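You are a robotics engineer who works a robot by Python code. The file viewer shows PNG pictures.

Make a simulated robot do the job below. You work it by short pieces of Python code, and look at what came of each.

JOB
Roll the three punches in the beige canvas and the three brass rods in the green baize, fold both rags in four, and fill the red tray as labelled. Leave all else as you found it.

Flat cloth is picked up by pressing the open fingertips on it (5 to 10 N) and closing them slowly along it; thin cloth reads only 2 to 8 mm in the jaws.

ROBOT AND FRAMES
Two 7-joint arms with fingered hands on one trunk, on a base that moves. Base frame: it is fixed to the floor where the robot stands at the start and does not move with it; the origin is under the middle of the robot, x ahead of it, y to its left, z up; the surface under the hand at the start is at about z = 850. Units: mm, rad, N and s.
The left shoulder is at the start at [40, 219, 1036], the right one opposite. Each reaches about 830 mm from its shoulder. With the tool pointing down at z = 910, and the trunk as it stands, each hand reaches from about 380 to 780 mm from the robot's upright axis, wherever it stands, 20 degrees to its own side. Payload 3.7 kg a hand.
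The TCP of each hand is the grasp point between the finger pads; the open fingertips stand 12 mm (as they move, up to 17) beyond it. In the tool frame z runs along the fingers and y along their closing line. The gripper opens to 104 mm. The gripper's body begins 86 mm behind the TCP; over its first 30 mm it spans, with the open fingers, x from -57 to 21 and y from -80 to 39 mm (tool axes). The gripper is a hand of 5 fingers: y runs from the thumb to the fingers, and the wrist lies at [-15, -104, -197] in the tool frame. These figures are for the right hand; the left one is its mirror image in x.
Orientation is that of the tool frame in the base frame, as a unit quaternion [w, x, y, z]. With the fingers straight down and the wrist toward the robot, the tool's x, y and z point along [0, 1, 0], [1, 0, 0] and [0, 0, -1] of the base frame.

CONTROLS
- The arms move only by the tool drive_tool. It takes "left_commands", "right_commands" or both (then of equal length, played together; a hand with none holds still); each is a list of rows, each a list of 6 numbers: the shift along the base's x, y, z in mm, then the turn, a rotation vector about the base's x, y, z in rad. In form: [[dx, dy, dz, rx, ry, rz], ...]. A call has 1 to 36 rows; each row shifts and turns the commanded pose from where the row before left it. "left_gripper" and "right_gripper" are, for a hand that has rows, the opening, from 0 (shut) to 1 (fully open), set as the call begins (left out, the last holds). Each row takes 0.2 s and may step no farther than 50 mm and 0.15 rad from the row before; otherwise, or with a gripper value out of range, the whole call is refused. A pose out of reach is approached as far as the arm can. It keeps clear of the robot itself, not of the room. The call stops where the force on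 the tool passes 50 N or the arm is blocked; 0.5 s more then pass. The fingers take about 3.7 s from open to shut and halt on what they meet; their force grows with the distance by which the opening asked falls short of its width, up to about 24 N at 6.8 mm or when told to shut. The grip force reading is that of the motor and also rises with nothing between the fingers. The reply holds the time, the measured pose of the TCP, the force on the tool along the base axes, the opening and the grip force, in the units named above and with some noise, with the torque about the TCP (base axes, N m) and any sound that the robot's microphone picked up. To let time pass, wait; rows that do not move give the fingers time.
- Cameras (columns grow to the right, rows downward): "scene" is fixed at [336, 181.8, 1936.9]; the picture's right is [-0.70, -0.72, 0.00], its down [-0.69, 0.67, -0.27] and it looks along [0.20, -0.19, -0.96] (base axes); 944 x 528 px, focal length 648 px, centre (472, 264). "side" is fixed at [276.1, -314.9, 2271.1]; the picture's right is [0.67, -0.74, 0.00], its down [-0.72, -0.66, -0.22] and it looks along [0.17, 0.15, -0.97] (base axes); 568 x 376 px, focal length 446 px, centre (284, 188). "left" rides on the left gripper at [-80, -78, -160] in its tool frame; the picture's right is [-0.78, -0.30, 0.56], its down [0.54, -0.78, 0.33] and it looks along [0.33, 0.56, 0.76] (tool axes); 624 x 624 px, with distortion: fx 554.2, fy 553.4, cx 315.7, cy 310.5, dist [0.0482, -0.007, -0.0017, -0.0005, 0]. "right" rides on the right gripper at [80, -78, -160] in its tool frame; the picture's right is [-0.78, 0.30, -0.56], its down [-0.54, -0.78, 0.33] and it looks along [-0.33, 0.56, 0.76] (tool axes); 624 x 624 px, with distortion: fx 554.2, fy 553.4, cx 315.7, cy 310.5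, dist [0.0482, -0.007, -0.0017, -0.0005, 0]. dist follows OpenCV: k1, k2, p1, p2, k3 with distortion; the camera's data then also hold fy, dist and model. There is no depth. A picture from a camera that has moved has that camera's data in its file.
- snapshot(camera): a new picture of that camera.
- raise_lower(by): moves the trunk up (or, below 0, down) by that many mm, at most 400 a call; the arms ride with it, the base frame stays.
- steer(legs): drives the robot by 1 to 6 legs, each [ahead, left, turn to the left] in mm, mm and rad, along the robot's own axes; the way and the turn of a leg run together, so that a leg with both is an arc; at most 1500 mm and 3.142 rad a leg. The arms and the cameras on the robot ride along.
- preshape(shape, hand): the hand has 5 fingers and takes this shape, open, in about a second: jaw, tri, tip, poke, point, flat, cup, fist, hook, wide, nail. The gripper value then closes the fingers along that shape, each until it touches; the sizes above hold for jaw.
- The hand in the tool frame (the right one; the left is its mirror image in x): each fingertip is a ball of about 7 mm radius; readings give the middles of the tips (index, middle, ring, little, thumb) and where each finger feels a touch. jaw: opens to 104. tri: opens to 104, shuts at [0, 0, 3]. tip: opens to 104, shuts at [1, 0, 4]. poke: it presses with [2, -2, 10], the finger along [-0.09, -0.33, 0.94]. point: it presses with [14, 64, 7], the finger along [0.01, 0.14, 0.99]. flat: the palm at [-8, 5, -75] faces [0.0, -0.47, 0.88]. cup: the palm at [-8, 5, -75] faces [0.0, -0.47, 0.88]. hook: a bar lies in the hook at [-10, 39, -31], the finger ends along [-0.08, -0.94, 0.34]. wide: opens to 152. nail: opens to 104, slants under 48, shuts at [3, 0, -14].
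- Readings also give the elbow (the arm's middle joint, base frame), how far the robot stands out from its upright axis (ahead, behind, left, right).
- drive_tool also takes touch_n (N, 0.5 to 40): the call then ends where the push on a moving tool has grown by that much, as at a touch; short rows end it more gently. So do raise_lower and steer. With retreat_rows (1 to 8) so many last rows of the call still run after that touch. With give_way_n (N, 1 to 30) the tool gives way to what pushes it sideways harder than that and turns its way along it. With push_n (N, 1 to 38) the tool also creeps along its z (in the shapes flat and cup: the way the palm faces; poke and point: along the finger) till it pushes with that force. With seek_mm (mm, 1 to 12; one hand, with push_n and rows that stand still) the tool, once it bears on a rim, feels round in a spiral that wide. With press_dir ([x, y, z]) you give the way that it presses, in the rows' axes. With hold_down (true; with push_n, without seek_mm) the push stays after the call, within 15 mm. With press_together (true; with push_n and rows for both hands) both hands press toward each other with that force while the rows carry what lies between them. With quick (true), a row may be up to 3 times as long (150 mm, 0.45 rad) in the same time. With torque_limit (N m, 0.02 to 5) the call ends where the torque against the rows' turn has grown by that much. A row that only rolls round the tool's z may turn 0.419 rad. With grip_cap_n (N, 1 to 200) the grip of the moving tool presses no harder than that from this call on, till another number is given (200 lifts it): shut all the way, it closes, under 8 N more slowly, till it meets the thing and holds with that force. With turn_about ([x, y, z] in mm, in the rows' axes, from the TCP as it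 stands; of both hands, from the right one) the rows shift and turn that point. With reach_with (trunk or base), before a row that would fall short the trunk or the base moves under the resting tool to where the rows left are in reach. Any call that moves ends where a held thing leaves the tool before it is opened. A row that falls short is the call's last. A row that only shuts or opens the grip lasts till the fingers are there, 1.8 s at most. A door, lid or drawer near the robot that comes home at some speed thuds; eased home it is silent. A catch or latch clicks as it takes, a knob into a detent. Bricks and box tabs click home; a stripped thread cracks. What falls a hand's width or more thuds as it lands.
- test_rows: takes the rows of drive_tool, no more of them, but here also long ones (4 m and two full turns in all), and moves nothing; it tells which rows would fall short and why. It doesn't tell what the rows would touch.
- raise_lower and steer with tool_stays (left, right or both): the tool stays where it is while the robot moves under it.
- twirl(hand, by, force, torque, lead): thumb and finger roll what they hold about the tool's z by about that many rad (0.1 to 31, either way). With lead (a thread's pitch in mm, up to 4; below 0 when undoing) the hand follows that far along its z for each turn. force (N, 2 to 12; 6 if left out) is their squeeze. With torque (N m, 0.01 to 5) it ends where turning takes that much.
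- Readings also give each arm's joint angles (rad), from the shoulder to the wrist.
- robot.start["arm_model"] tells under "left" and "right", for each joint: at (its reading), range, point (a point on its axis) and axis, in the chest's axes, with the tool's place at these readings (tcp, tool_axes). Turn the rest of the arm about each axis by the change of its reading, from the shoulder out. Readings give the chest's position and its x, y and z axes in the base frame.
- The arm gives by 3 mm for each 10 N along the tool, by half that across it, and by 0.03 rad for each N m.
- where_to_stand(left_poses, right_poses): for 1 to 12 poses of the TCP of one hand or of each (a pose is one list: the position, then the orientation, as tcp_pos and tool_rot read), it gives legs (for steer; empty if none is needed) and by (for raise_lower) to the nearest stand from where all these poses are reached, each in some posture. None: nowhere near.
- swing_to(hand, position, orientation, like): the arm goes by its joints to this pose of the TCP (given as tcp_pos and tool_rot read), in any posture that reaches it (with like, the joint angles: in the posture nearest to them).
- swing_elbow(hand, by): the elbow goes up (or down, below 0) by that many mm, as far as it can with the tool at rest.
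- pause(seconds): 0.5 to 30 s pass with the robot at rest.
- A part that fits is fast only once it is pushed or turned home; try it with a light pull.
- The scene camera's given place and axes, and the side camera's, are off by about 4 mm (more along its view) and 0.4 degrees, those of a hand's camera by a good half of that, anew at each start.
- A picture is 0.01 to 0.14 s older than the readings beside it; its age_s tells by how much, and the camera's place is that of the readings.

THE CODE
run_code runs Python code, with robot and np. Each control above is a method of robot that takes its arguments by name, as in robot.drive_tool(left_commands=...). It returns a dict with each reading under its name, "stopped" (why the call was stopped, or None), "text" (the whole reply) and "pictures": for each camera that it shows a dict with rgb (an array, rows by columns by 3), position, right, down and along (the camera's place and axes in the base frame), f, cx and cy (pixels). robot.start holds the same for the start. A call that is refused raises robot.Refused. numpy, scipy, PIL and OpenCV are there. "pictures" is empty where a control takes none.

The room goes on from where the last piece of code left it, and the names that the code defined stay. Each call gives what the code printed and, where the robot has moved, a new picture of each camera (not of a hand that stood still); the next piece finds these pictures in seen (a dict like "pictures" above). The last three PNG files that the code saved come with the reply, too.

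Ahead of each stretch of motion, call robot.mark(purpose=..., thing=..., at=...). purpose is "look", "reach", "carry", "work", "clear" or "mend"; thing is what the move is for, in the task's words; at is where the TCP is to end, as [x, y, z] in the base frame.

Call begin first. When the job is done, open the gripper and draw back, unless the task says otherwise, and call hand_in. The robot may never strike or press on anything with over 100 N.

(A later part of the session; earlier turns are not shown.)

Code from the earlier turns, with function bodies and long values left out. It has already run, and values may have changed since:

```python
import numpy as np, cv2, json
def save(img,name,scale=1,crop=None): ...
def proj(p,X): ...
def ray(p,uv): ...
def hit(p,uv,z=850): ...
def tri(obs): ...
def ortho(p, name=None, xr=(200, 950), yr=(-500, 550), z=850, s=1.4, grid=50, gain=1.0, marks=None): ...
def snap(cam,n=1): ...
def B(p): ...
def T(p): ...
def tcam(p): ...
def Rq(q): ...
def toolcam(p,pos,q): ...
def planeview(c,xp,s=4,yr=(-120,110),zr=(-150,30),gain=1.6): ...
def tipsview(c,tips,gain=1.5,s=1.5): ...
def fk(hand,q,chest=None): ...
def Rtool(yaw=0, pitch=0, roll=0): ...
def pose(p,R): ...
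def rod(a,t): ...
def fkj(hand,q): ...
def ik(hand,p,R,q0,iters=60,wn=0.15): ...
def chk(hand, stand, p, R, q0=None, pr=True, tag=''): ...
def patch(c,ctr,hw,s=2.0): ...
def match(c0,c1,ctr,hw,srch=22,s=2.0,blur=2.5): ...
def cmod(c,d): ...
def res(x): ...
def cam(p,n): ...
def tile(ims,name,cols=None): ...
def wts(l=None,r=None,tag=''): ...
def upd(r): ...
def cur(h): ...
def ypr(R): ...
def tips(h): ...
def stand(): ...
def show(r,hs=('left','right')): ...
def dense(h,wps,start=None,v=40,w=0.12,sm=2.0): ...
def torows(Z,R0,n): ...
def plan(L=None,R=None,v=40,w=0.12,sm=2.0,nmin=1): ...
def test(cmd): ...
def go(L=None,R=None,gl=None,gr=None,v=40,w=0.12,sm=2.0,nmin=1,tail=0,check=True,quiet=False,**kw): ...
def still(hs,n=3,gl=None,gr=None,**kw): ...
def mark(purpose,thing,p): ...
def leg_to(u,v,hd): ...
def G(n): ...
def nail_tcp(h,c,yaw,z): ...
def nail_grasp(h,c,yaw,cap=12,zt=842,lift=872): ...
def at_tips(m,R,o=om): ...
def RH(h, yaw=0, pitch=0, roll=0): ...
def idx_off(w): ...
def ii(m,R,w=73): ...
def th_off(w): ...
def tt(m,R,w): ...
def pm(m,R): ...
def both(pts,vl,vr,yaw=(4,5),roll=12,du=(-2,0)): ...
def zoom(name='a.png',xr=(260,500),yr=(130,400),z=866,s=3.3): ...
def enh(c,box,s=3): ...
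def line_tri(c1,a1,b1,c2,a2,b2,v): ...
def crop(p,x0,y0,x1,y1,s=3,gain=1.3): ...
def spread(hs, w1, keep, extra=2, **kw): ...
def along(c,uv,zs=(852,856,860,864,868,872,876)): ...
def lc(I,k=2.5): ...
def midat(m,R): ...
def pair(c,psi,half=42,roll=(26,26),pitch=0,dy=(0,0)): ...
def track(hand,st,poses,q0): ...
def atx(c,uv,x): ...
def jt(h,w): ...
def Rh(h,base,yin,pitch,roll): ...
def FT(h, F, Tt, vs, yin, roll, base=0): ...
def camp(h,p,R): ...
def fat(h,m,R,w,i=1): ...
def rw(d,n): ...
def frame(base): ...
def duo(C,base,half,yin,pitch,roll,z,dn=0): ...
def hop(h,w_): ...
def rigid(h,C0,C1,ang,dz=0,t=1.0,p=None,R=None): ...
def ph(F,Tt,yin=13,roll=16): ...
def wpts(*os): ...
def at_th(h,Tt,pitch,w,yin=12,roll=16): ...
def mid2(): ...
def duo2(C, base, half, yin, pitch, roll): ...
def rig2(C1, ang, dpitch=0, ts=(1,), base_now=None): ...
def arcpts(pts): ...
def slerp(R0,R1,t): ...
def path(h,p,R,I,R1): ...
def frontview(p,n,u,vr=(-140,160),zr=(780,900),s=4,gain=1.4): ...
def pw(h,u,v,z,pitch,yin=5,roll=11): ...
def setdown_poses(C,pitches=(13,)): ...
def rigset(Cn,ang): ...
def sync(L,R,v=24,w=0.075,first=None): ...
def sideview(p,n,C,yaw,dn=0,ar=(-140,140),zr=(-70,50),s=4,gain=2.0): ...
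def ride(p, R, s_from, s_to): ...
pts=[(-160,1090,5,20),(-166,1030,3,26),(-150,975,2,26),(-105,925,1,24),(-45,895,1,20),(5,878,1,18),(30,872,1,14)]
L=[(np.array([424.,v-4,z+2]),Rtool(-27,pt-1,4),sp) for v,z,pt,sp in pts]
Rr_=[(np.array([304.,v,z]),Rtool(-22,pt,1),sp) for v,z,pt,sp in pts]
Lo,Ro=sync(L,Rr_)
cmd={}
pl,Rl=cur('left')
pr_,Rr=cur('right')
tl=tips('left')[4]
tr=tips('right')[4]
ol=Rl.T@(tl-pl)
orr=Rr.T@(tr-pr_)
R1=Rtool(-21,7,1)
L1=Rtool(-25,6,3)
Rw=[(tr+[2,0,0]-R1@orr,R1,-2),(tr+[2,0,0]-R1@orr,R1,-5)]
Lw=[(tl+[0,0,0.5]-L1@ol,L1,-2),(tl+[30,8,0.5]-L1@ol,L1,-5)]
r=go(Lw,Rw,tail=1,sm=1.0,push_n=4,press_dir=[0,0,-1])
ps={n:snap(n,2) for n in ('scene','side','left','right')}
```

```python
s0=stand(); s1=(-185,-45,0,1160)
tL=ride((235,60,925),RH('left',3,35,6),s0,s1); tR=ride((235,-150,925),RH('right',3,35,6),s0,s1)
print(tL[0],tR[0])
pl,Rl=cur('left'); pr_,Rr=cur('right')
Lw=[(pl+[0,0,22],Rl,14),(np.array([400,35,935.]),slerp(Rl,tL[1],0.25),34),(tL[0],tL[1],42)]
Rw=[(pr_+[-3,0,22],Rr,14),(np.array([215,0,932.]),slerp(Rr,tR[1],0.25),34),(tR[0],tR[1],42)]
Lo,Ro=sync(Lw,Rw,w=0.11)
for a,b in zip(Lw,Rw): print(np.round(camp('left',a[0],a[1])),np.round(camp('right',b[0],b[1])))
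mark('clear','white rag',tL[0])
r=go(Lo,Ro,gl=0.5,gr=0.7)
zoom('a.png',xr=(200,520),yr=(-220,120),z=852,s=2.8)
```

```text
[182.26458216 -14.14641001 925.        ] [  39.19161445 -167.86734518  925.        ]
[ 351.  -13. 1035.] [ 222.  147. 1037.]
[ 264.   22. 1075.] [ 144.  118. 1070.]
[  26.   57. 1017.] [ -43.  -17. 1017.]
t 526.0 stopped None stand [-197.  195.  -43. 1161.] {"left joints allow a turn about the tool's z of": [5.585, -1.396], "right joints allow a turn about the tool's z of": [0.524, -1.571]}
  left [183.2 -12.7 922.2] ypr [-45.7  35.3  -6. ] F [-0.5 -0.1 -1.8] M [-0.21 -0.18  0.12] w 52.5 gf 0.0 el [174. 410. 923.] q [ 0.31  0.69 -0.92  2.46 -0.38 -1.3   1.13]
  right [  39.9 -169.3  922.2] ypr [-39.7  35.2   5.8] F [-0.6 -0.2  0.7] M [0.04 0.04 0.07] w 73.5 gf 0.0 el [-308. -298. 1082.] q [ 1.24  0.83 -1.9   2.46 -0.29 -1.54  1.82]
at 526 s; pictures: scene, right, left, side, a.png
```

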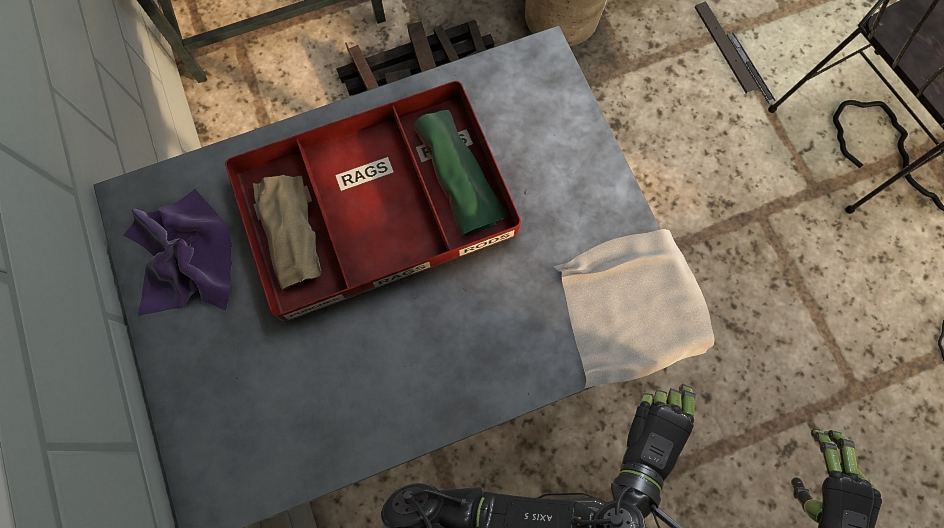

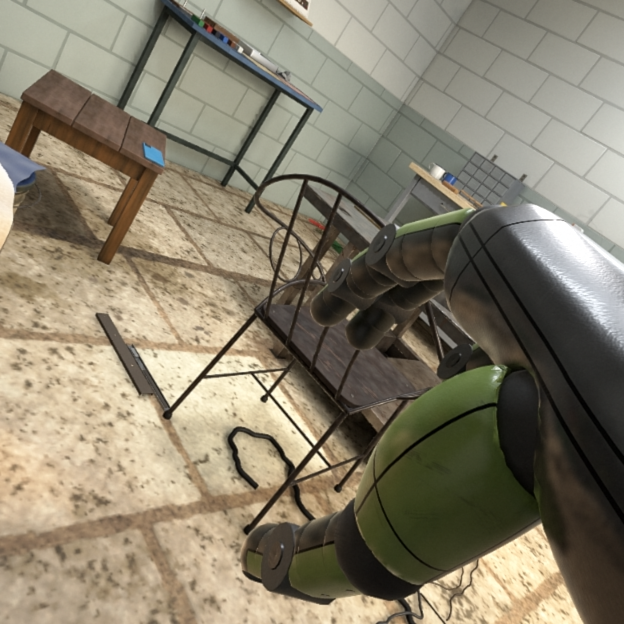

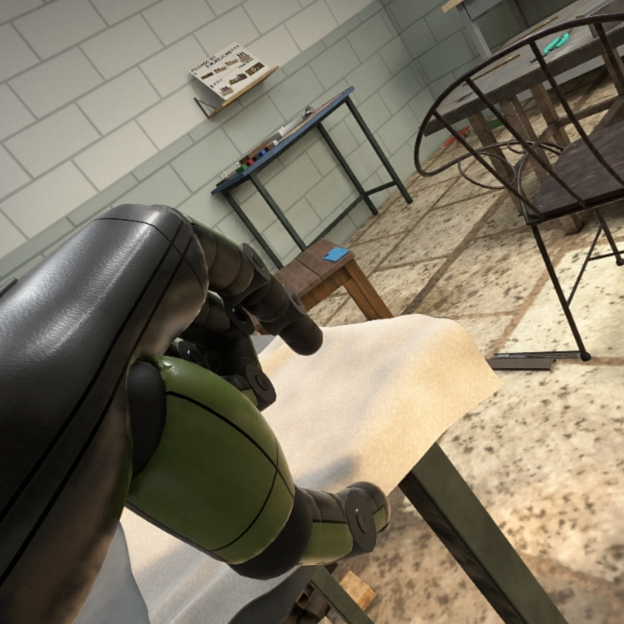

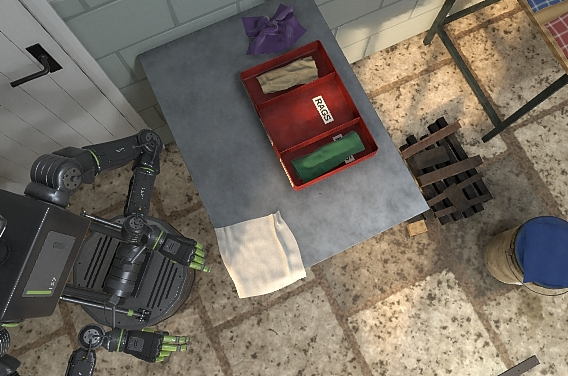

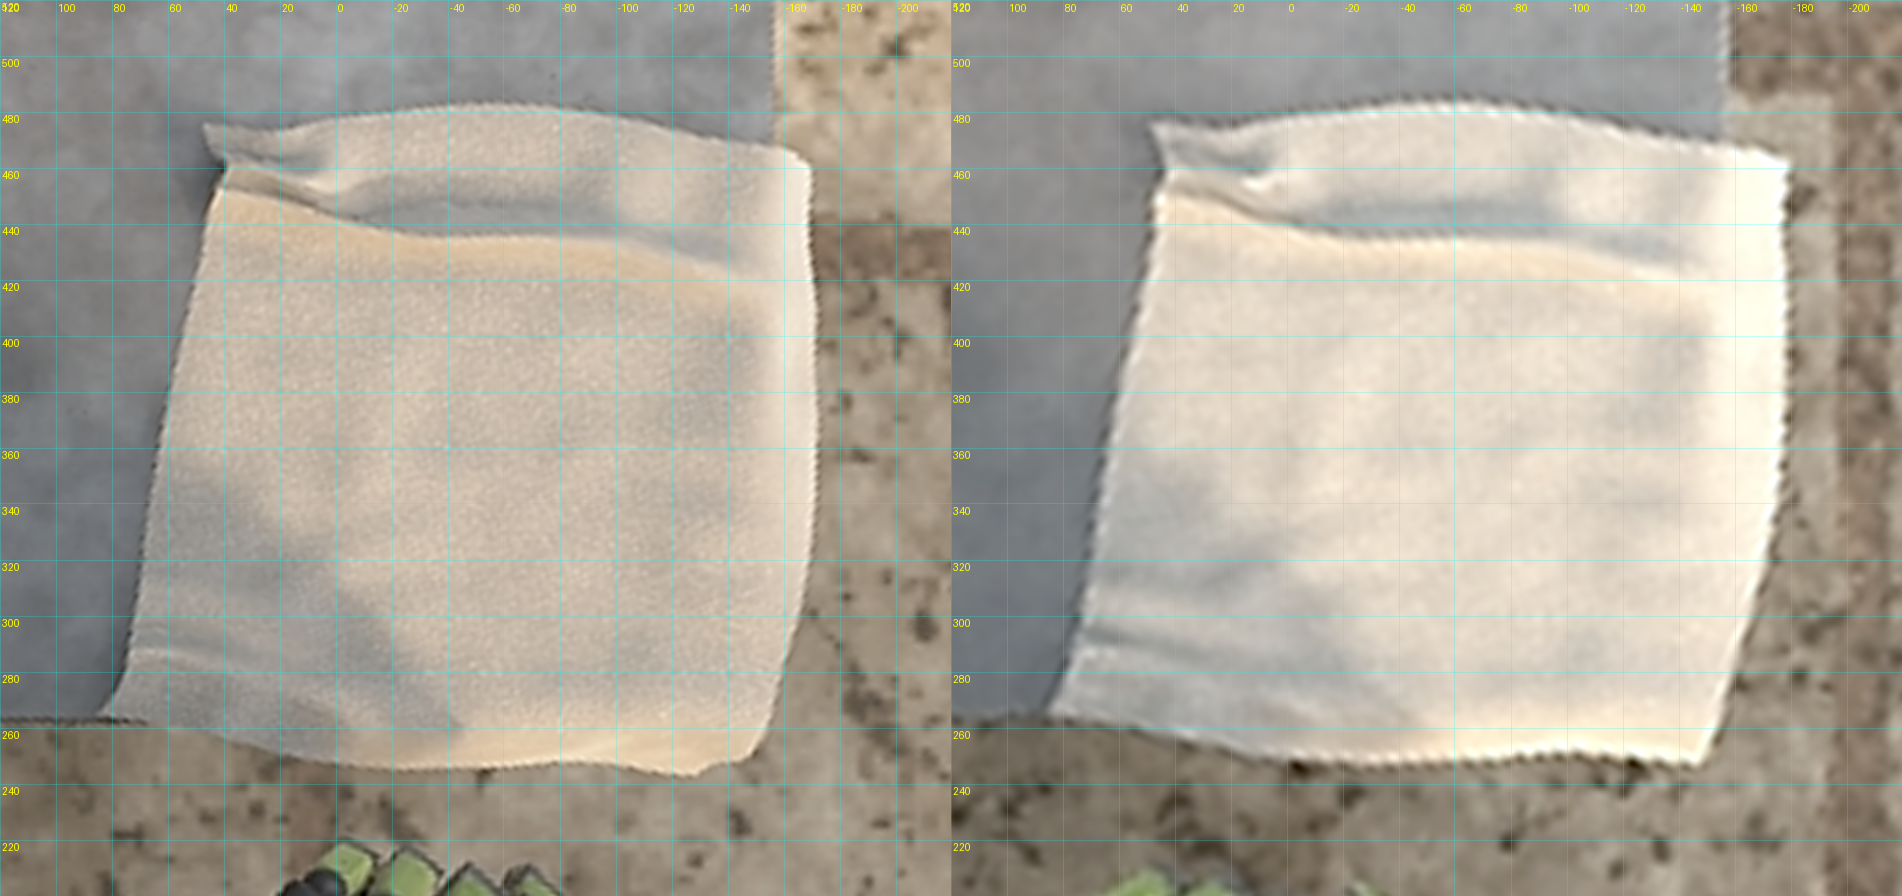

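```python
mark('reach','white rag',(235,-150,925))
upd(robot.preshape(shape='tip',hand='right'))
r=upd(robot.steer(legs=[leg_to(-185,-45,0)])); show(r)
ps={n:snap(n,2) for n in ('left','right')}
tile([ortho(cam(ps[n],n),None,xr=(200,520),yr=(-220,120),z=852,s=2.7,grid=20,gain=1.0) for n in('left','right')],'a.png',2)
tile([frontview(ps[n],n,250,vr=(-200,120),zr=(780,900),s=3) for n in('left','right')],'b.png',2)
```

```text
t 529.8 stopped None stand [-180.  -41.    0. 1161.] {}
  left [239.8  65.3 922. ] ypr [-2.8 35.3 -6. ] F [ 0.  -0.5 -1.6] M [-0.02 -0.21  0.11] w 52.5 gf 0.0 el [-56. 369. 923.] q [ 0.31  0.69 -0.92  2.46 -0.38 -1.3   1.13]
  right [ 241.4 -146.1  922.4] ypr [ 3.2 35.2  5.9] F [-0.2 -0.6  0.2] M [0.03 0.   0.08] w 89.9 gf 0.2 el [  75. -478. 1081.] q [ 1.24  0.82 -1.9   2.46 -0.29 -1.54  1.82]
at 530 s; pictures: scene, right, left, side, a.png, b.png
```

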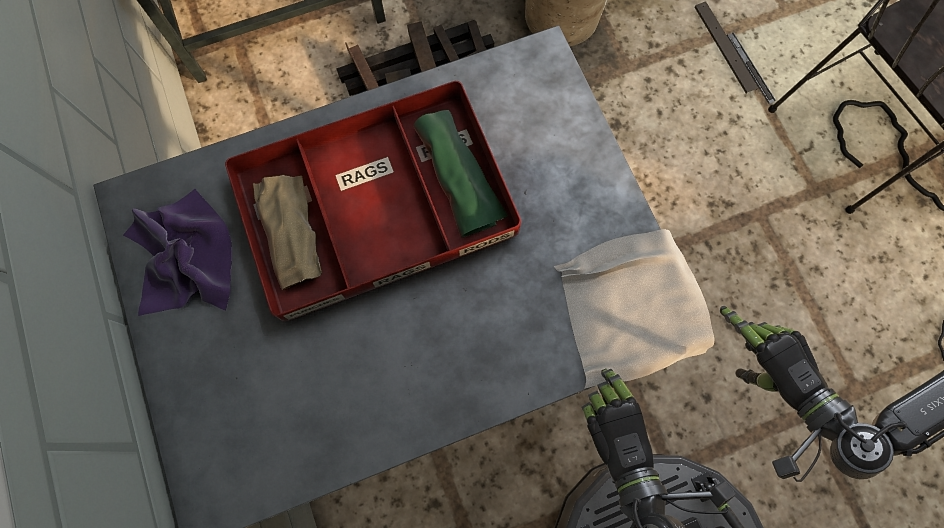

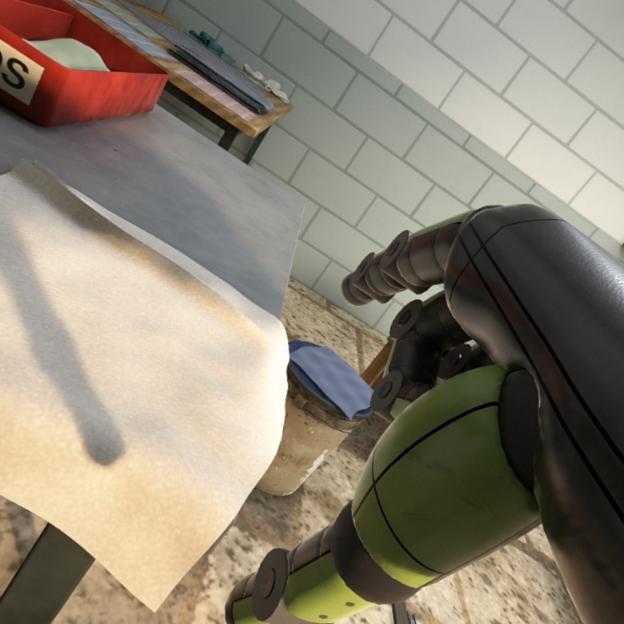

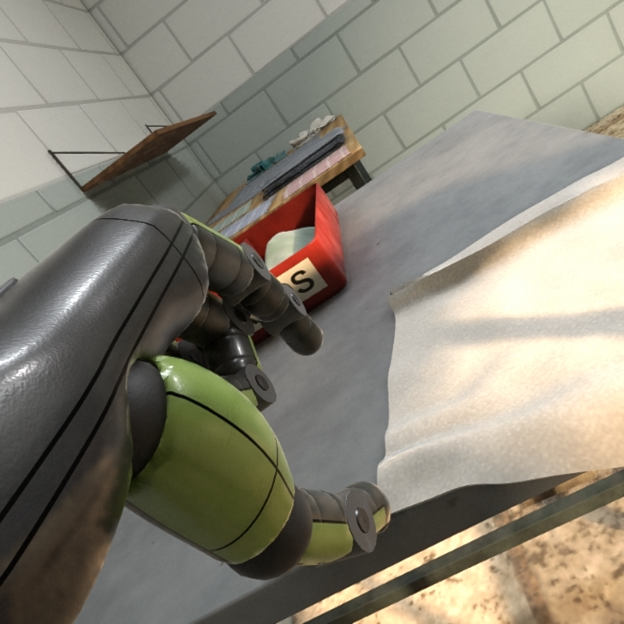

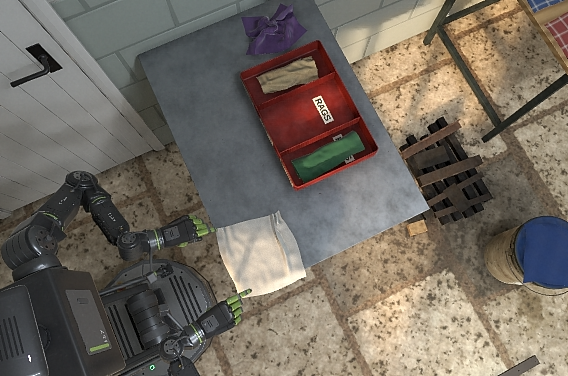

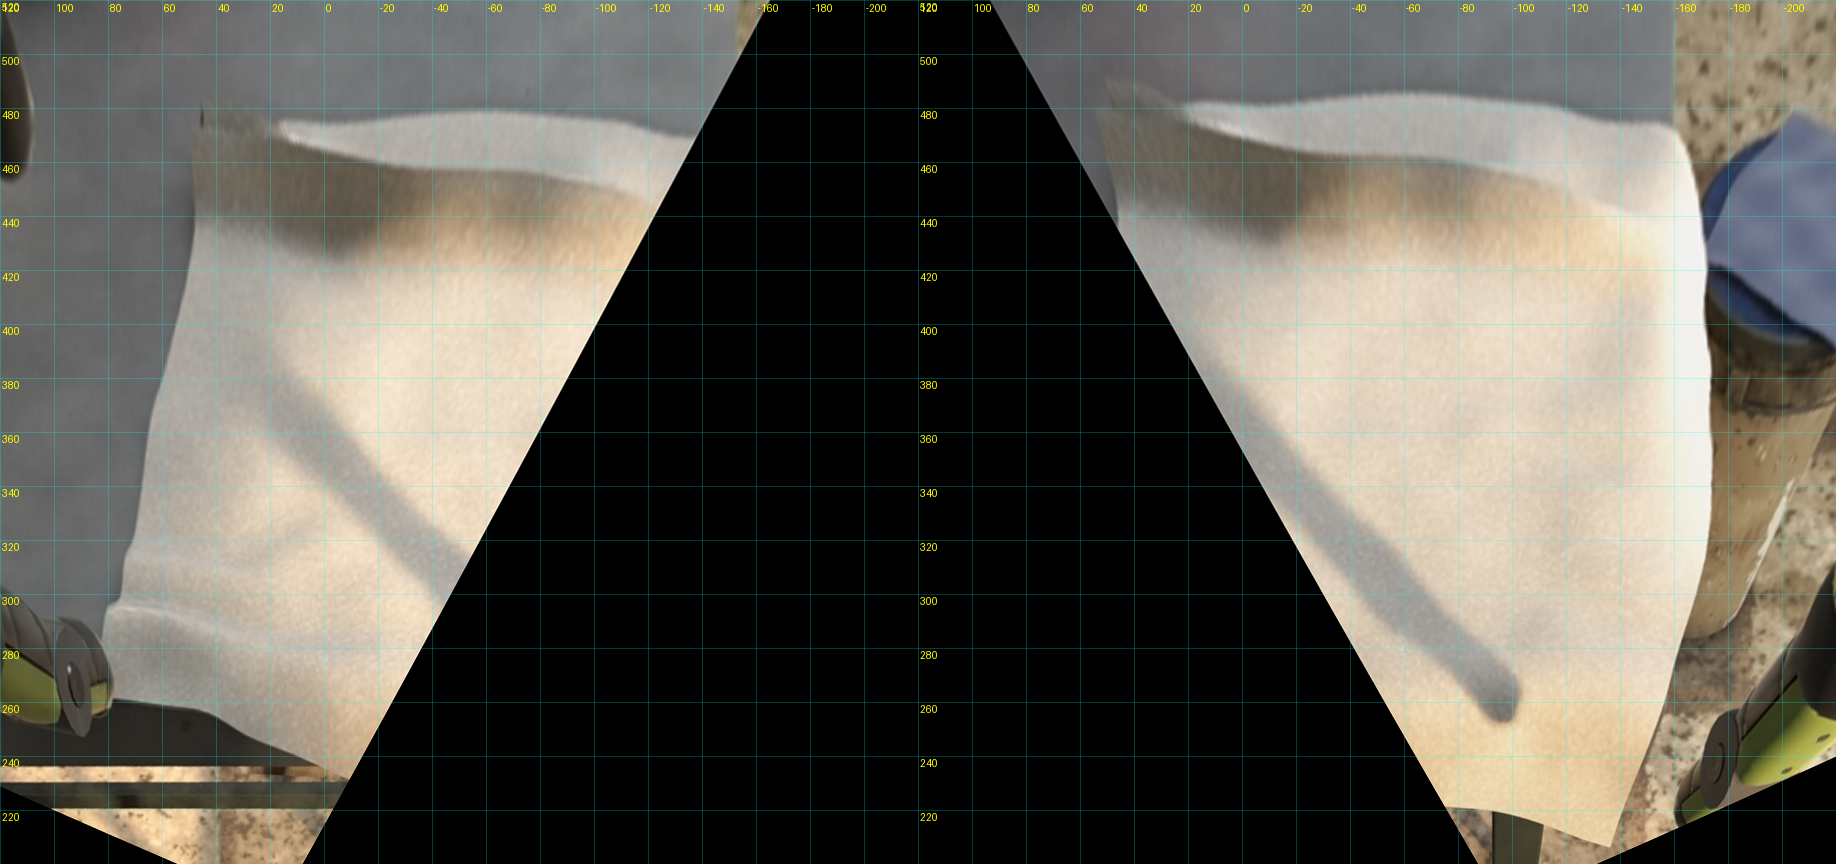

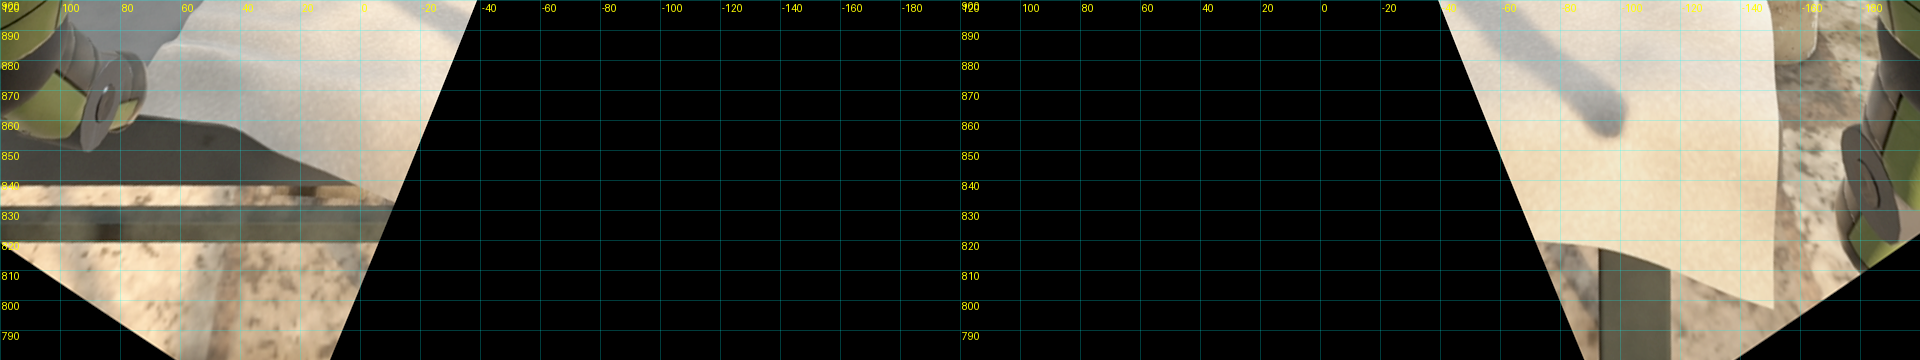

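```python
RLf=Rtool(-7,1,0); RRi=RH('right',2,32,3)
mL=np.array([440.5,11,0.])
Lw=[(np.array([370,30,915.]),slerp(cur('left')[1],RLf,0.7),40),(np.array([438,12,882.]),RLf,30),(np.array([440.5,11,864.5]),RLf,12)]
Rw=[(ii((290,-125,905),RRi)[0],RRi,30),(ii((292,-112,878),RRi)[0],RRi,20),(ii((292,-110,861),RRi)[0],RRi,12)]
Lo,Ro=sync(Lw,Rw,w=0.11)
mark('reach','white rag',(440.5,11,862))
r=go(Lo,Ro,gl=35/104,gr=73/104,tail=1,quiet=True)
r=still(['left','right'],4,push_n=5,press_dir=[0,0,-1])
print(np.round(tips('right')[[0,4]],1),np.round(tips('left')[[0,4]],1))
ps={n:snap(n,2) for n in ('left','right')}
tile([ortho(cam(ps[n],n),None,xr=(200,520),yr=(-220,120),z=852,s=2.7,grid=20,gain=1.0,marks=[tips('left')[0],tips('left')[4],tips('right')[0]]) for n in('left','right')],'a.png',2)
```

```text
t 533.9 stopped None stand [-180.  -42.    0. 1162.] {'left_mean force': [-0.37, 0.58, 3.67], 'right_mean force': [-0.59, -0.53, 1.42], "left joints allow a turn about the tool's z of": [1.396, -1.396], "right joints allow a turn about the tool's z of": [1.571, -1.745]}
  left [440.6  10.8 862.6] ypr [-7.   1.  -0.2] F [-0.8  0.2  4.8] M [-0.04  0.12 -0.02] w 36.0 gf 0.1 el [118. 227. 989.] q [ 0.94  0.19 -0.85  1.31  0.41 -1.32  0.64]
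  right [ 252.4 -111.2  835.6] ypr [ 2.1 32.2  2.9] F [-0.7 -0.8  3.3] M [ 0.04 -0.05  0.13] w 77.3 gf 0.1 el [  95. -422. 1028.] q [ 1.08  0.6  -1.93  2.19 -0.35 -1.58  1.87]
[[ 292.7 -109.5  855.5]
 [ 216.4 -111.6  808.4]] [[464.8   7.6 859.3]
 [415.   13.4 859.6]]
at 534 s; pictures: scene, right, left, side, a.png
```

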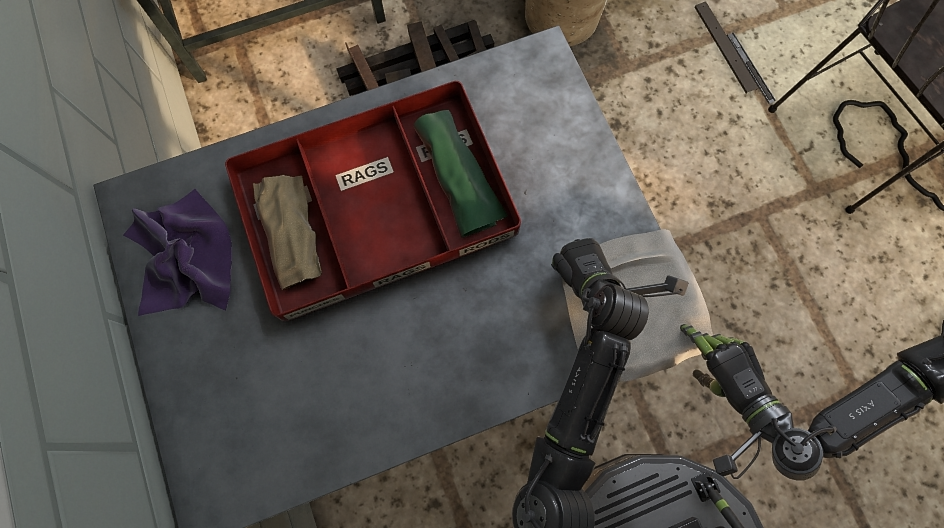

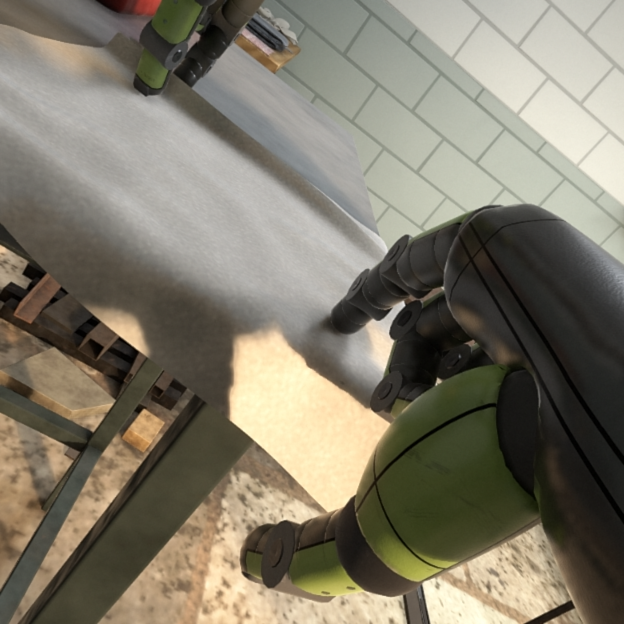

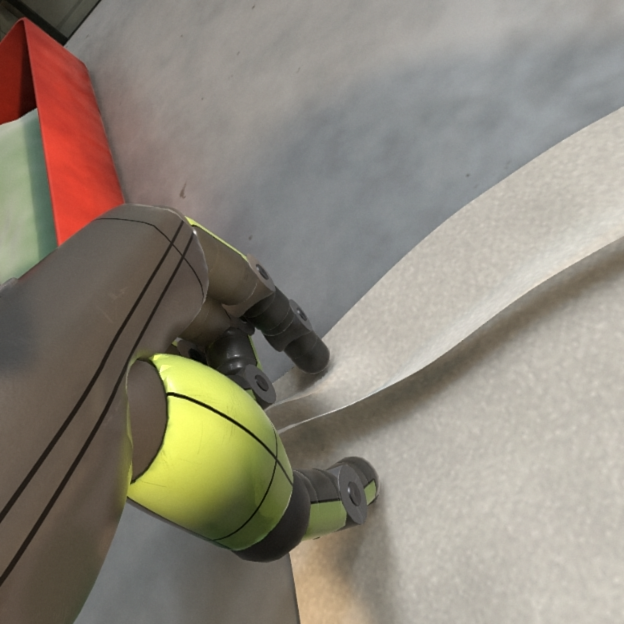

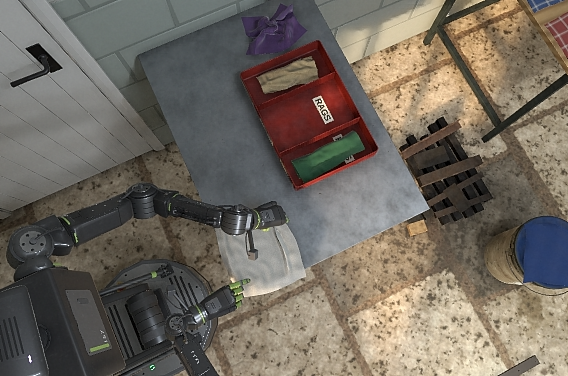

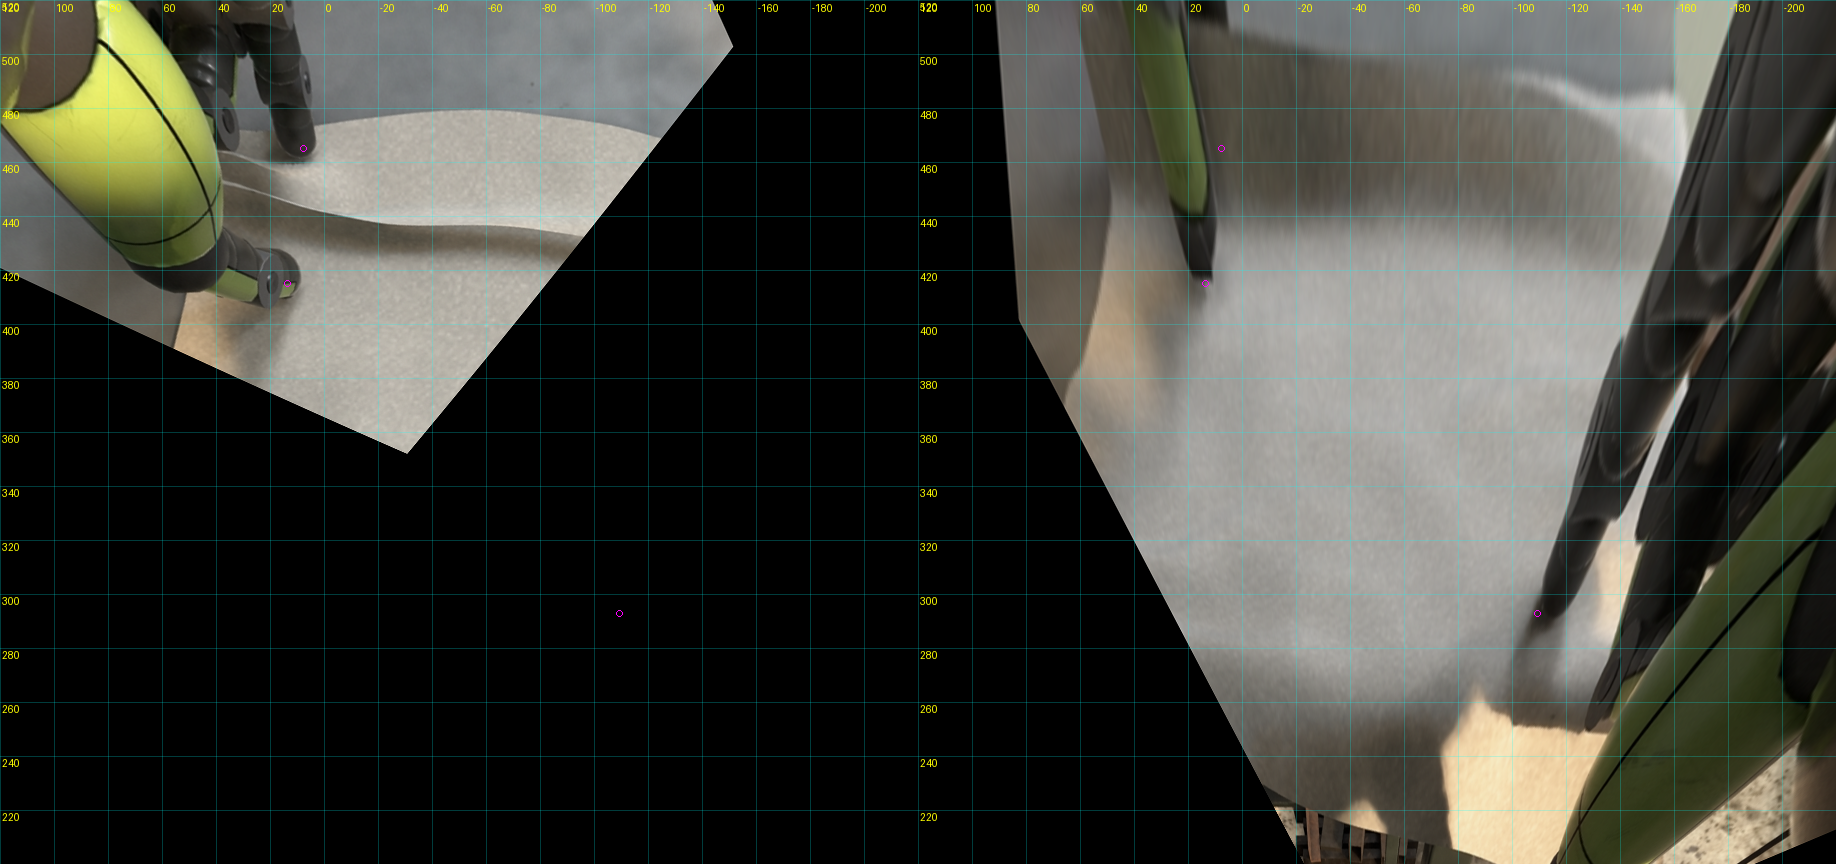

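```python
pl,Rl=cur('left'); pr_,Rr=cur('right')
mark('work','white rag',(438,25,862))
Lw=[(np.array([440.5,12,pl[2]]),Rtool(-6,-0.7,0),-1),(np.array([437.5,25,pl[2]]),Rtool(1,-0.7,0),-6)]
Rw=[(pr_+[2,-1,0],Rr,-1),(pr_+[18,-14,0],Rr,-6)]
r=go(Lw,Rw,gl=62/104,tail=1,sm=1.0,push_n=5.5,press_dir=[0,0,-1])
print(np.round(tips('right')[[0,4]],1),np.round(tips('left')[[0,4]],1))
ps={n:snap(n,2) for n in ('scene','side','left','right')}
tile([ortho(cam(ps[n],n),None,xr=(200,520),yr=(-220,120),z=852,s=2.7,grid=20,gain=1.1,marks=[tips('left')[0],tips('left')[4],tips('right')[0]]) for n in('scene','side','left')]+[frontview(ps['right'],'right',250,vr=(-200,120),zr=(780,900),s=2.8)],'a.png',2)
```

```text
t 536.4 stopped None stand [-180.  -42.    0. 1162.] {'right_touch': [[-1.4, 41.4, 8.5], None, None, None, None], "left joints allow a turn about the tool's z of": [1.571, -1.222], "right joints allow a turn about the tool's z of": [0.873, -1.745]}
  left [438.6  24.6 862.6] ypr [ 0.8 -0.1  0.2] F [ 0.4 -0.3  5.7] M [-0.06 -0.1  -0.04] w 26.9 gf 0.1 el [118. 223. 988.] q [ 0.94  0.18 -0.84  1.31  0.34 -1.4   0.74]
  right [ 270.2 -125.   835.7] ypr [ 2.2 32.6  3.1] F [-1.1 -0.1  6.2] M [-0.   -0.24  0.06] w 77.3 gf 0.1 el [  90. -436. 1036.] q [ 1.1   0.65 -1.92  2.16 -0.34 -1.5   1.88]
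[[ 309.8 -123.4  855.3]
 [ 234.3 -125.5  808.2]] [[455.2  24.1 857.9]
 [414.2  23.9 859.3]]
at 536 s; pictures: scene, right, left, side, a.png
```

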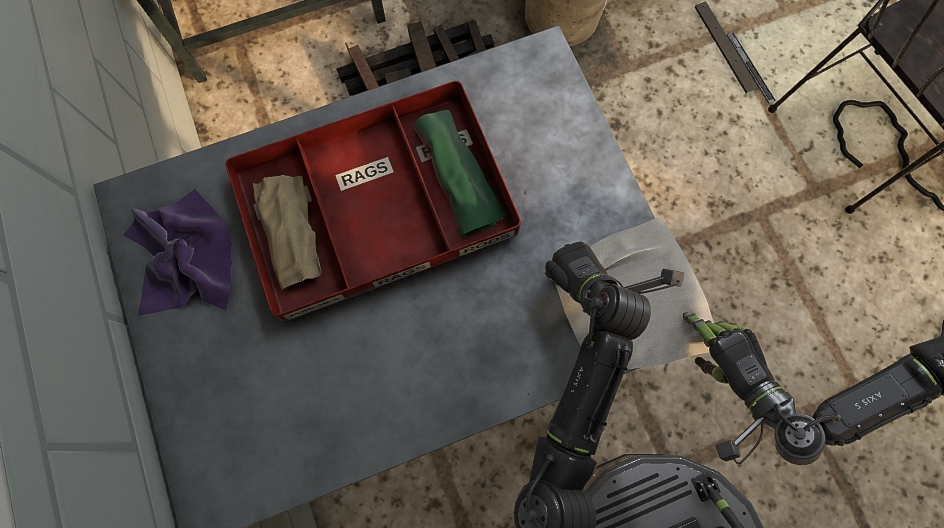

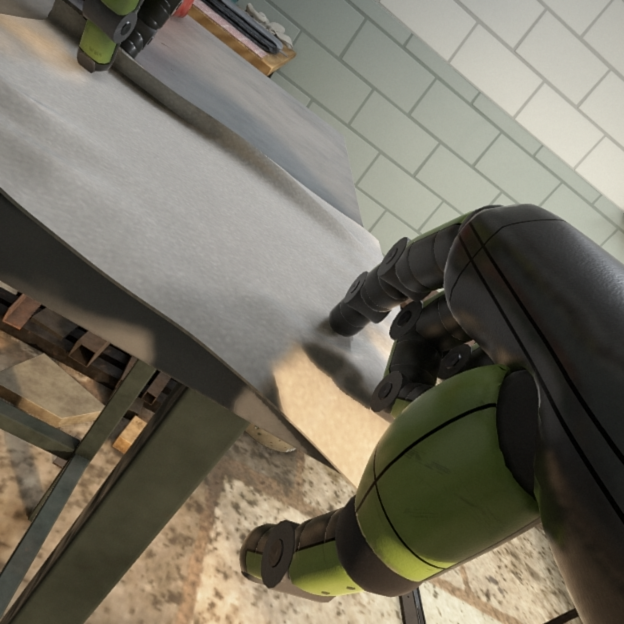

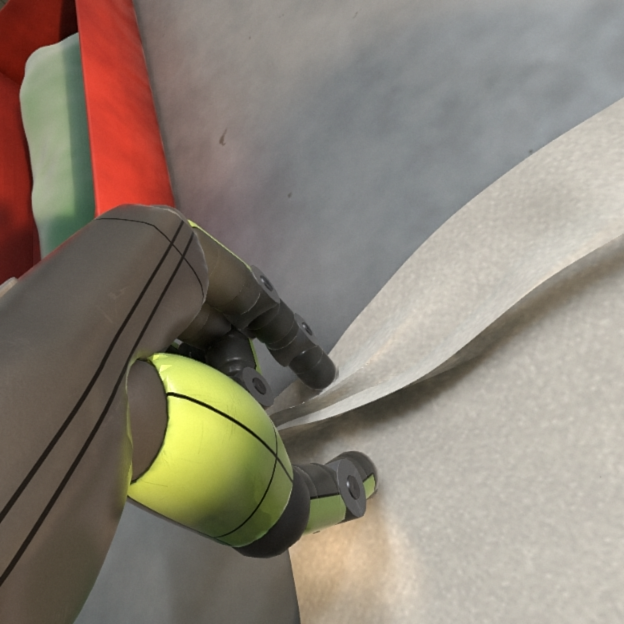

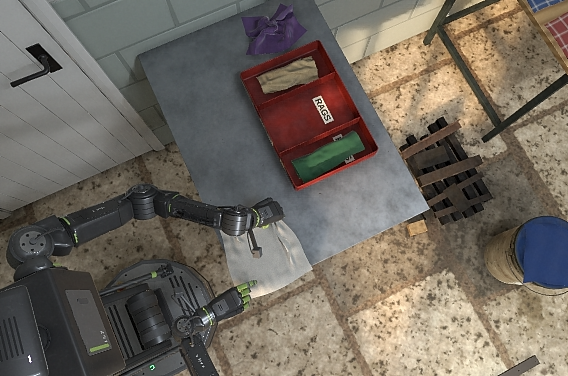

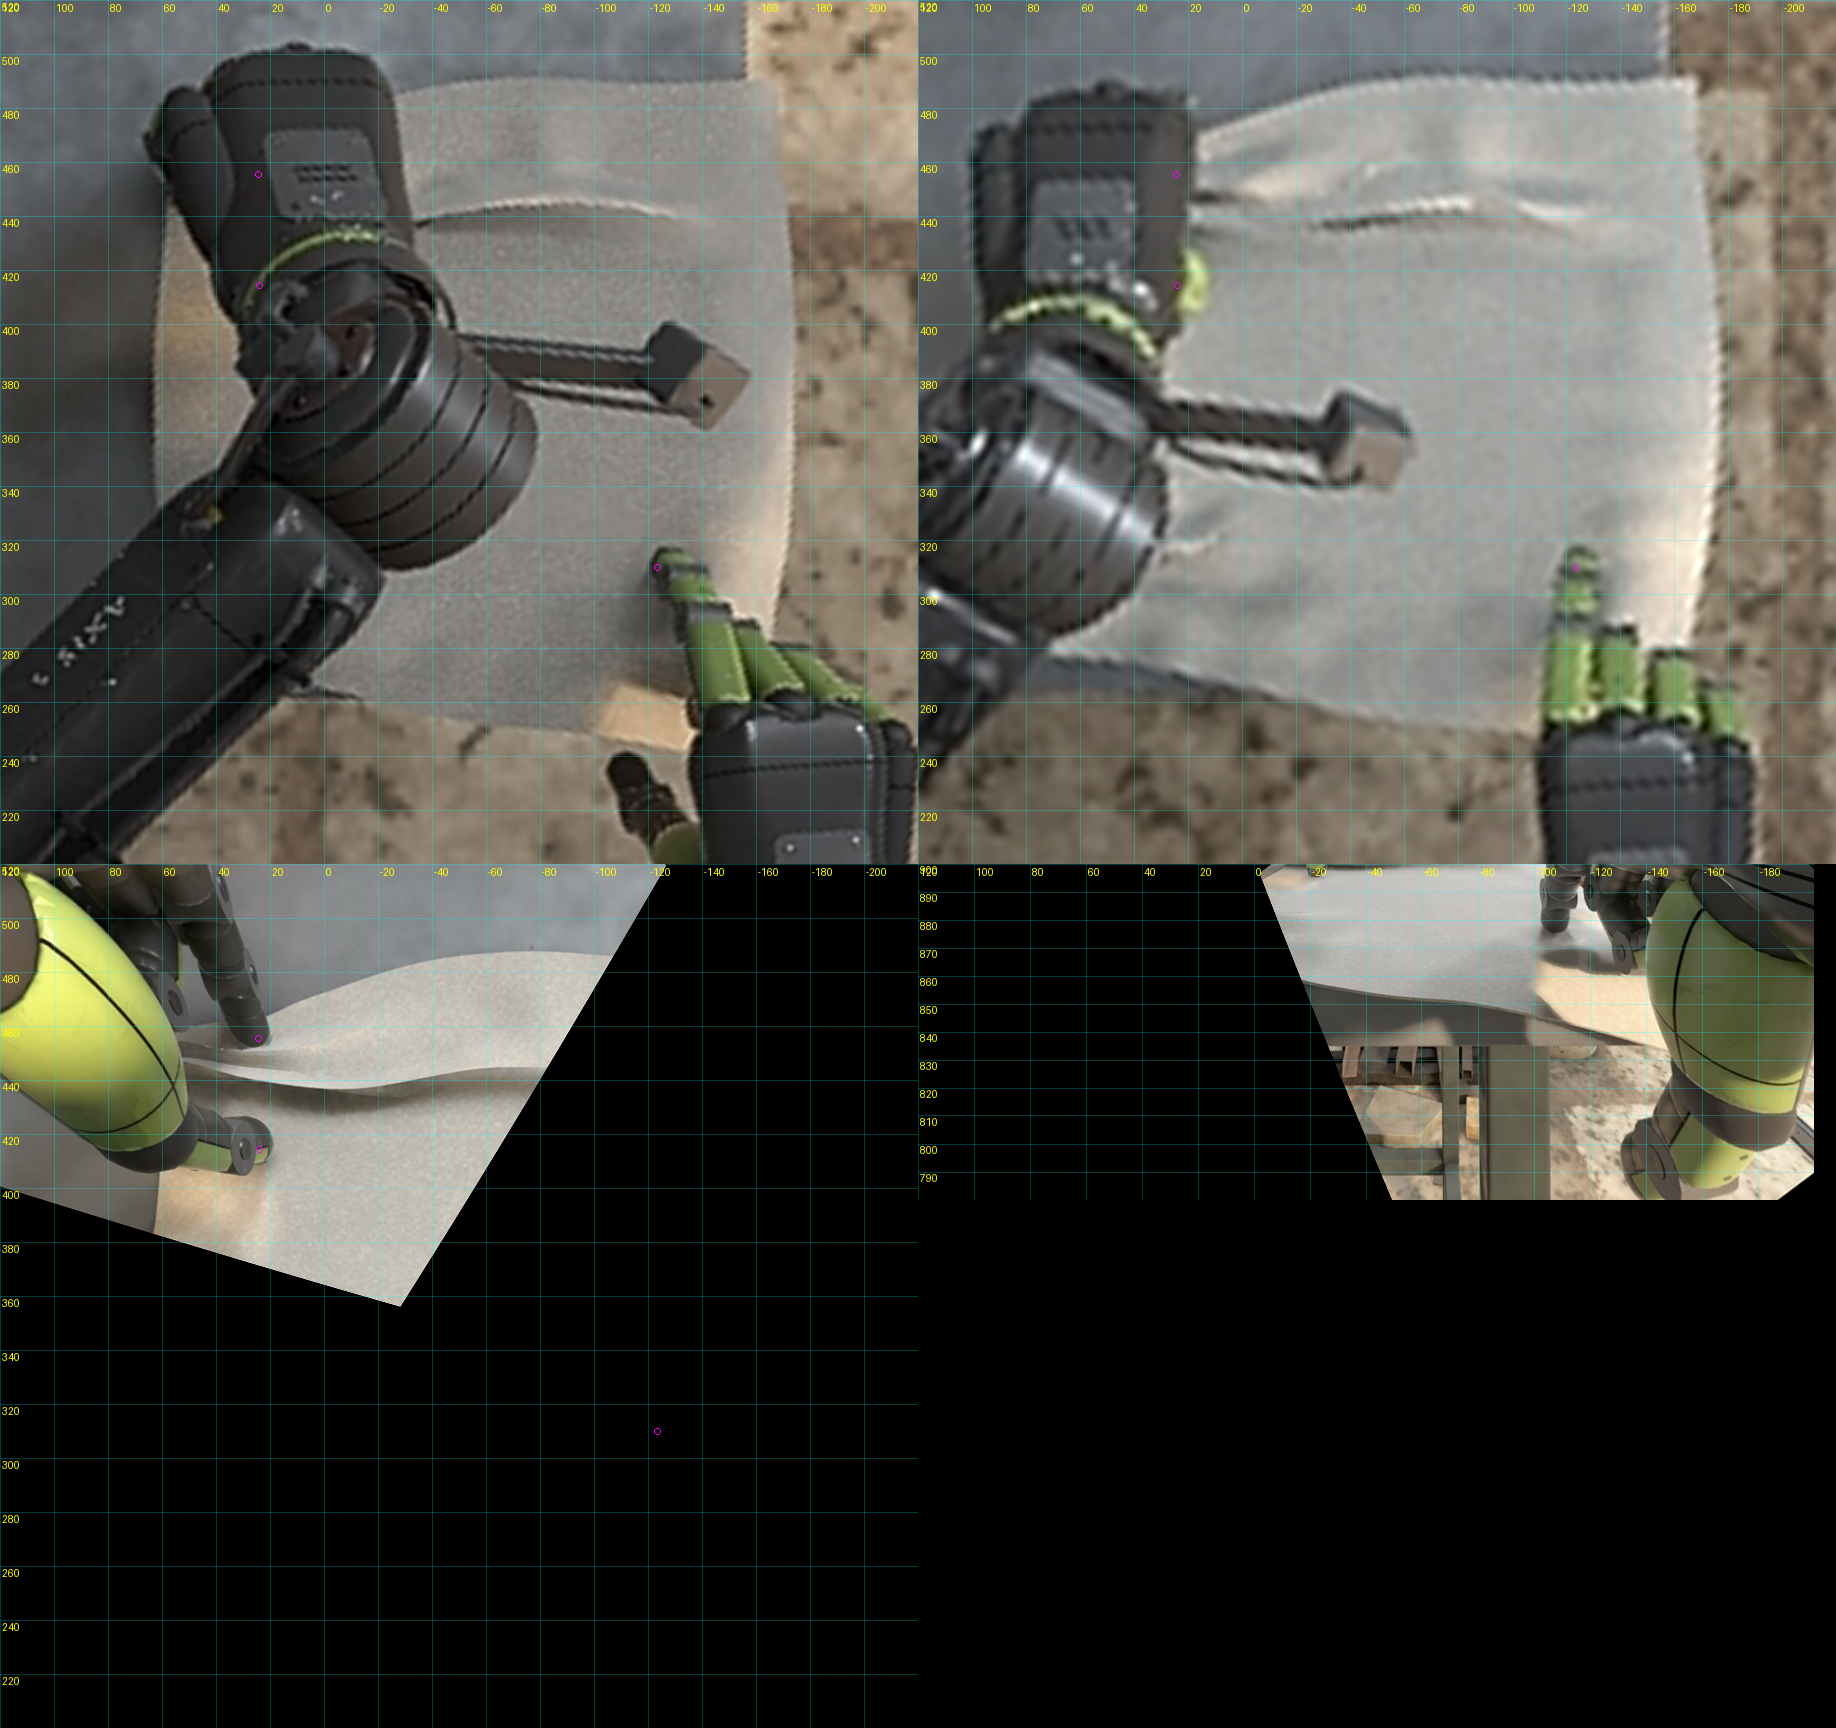

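```python
pl,Rl=cur('left')
mark('work','white rag',(416,25,862))
r=go([(np.array([416.,25,pl[2]]),Rtool(1,0.3,0),-6)],None,gl=70/104,tail=2,sm=1.0,push_n=4.5,press_dir=[0,0,-1])
print(np.round(tips('right')[[0,4]],1),np.round(tips('left')[[0,4]],1))
ps={n:snap(n,2) for n in ('scene','side','left','right')}
tile([ortho(cam(ps[n],n),None,xr=(200,520),yr=(-220,120),z=852,s=2.7,grid=20,gain=1.1,marks=[tips('left')[0],tips('left')[4],tips('right')[0]]) for n in('side','left')],'a.png',2)
```

```text
t 538.8 stopped None stand [-180.  -42.    0. 1162.] {'left_mean force': [0.31, 0.12, 5.1], 'right_mean force': [-0.21, -0.28, 5.85], 'right_touch': [[0.4, 40.5, 9.5], None, None, None, None], "left joints allow a turn about the tool's z of": [1.745, -1.396]}
  left [415.1  26.1 862.5] ypr [ 1.  -0.1 -0.2] F [0.3 0.4 5.7] M [-0.07  0.15 -0.04] w 36.0 gf 1.2 el [108. 236. 976.] q [ 0.89  0.22 -0.84  1.44  0.33 -1.46  0.78]
[[ 310.2 -124.   855.3]
 [ 234.7 -125.7  808.2]] [[439.4  26.5 859.1]
 [392.   25.4 858.6]]
at 539 s; pictures: scene, left, side, a.png
```

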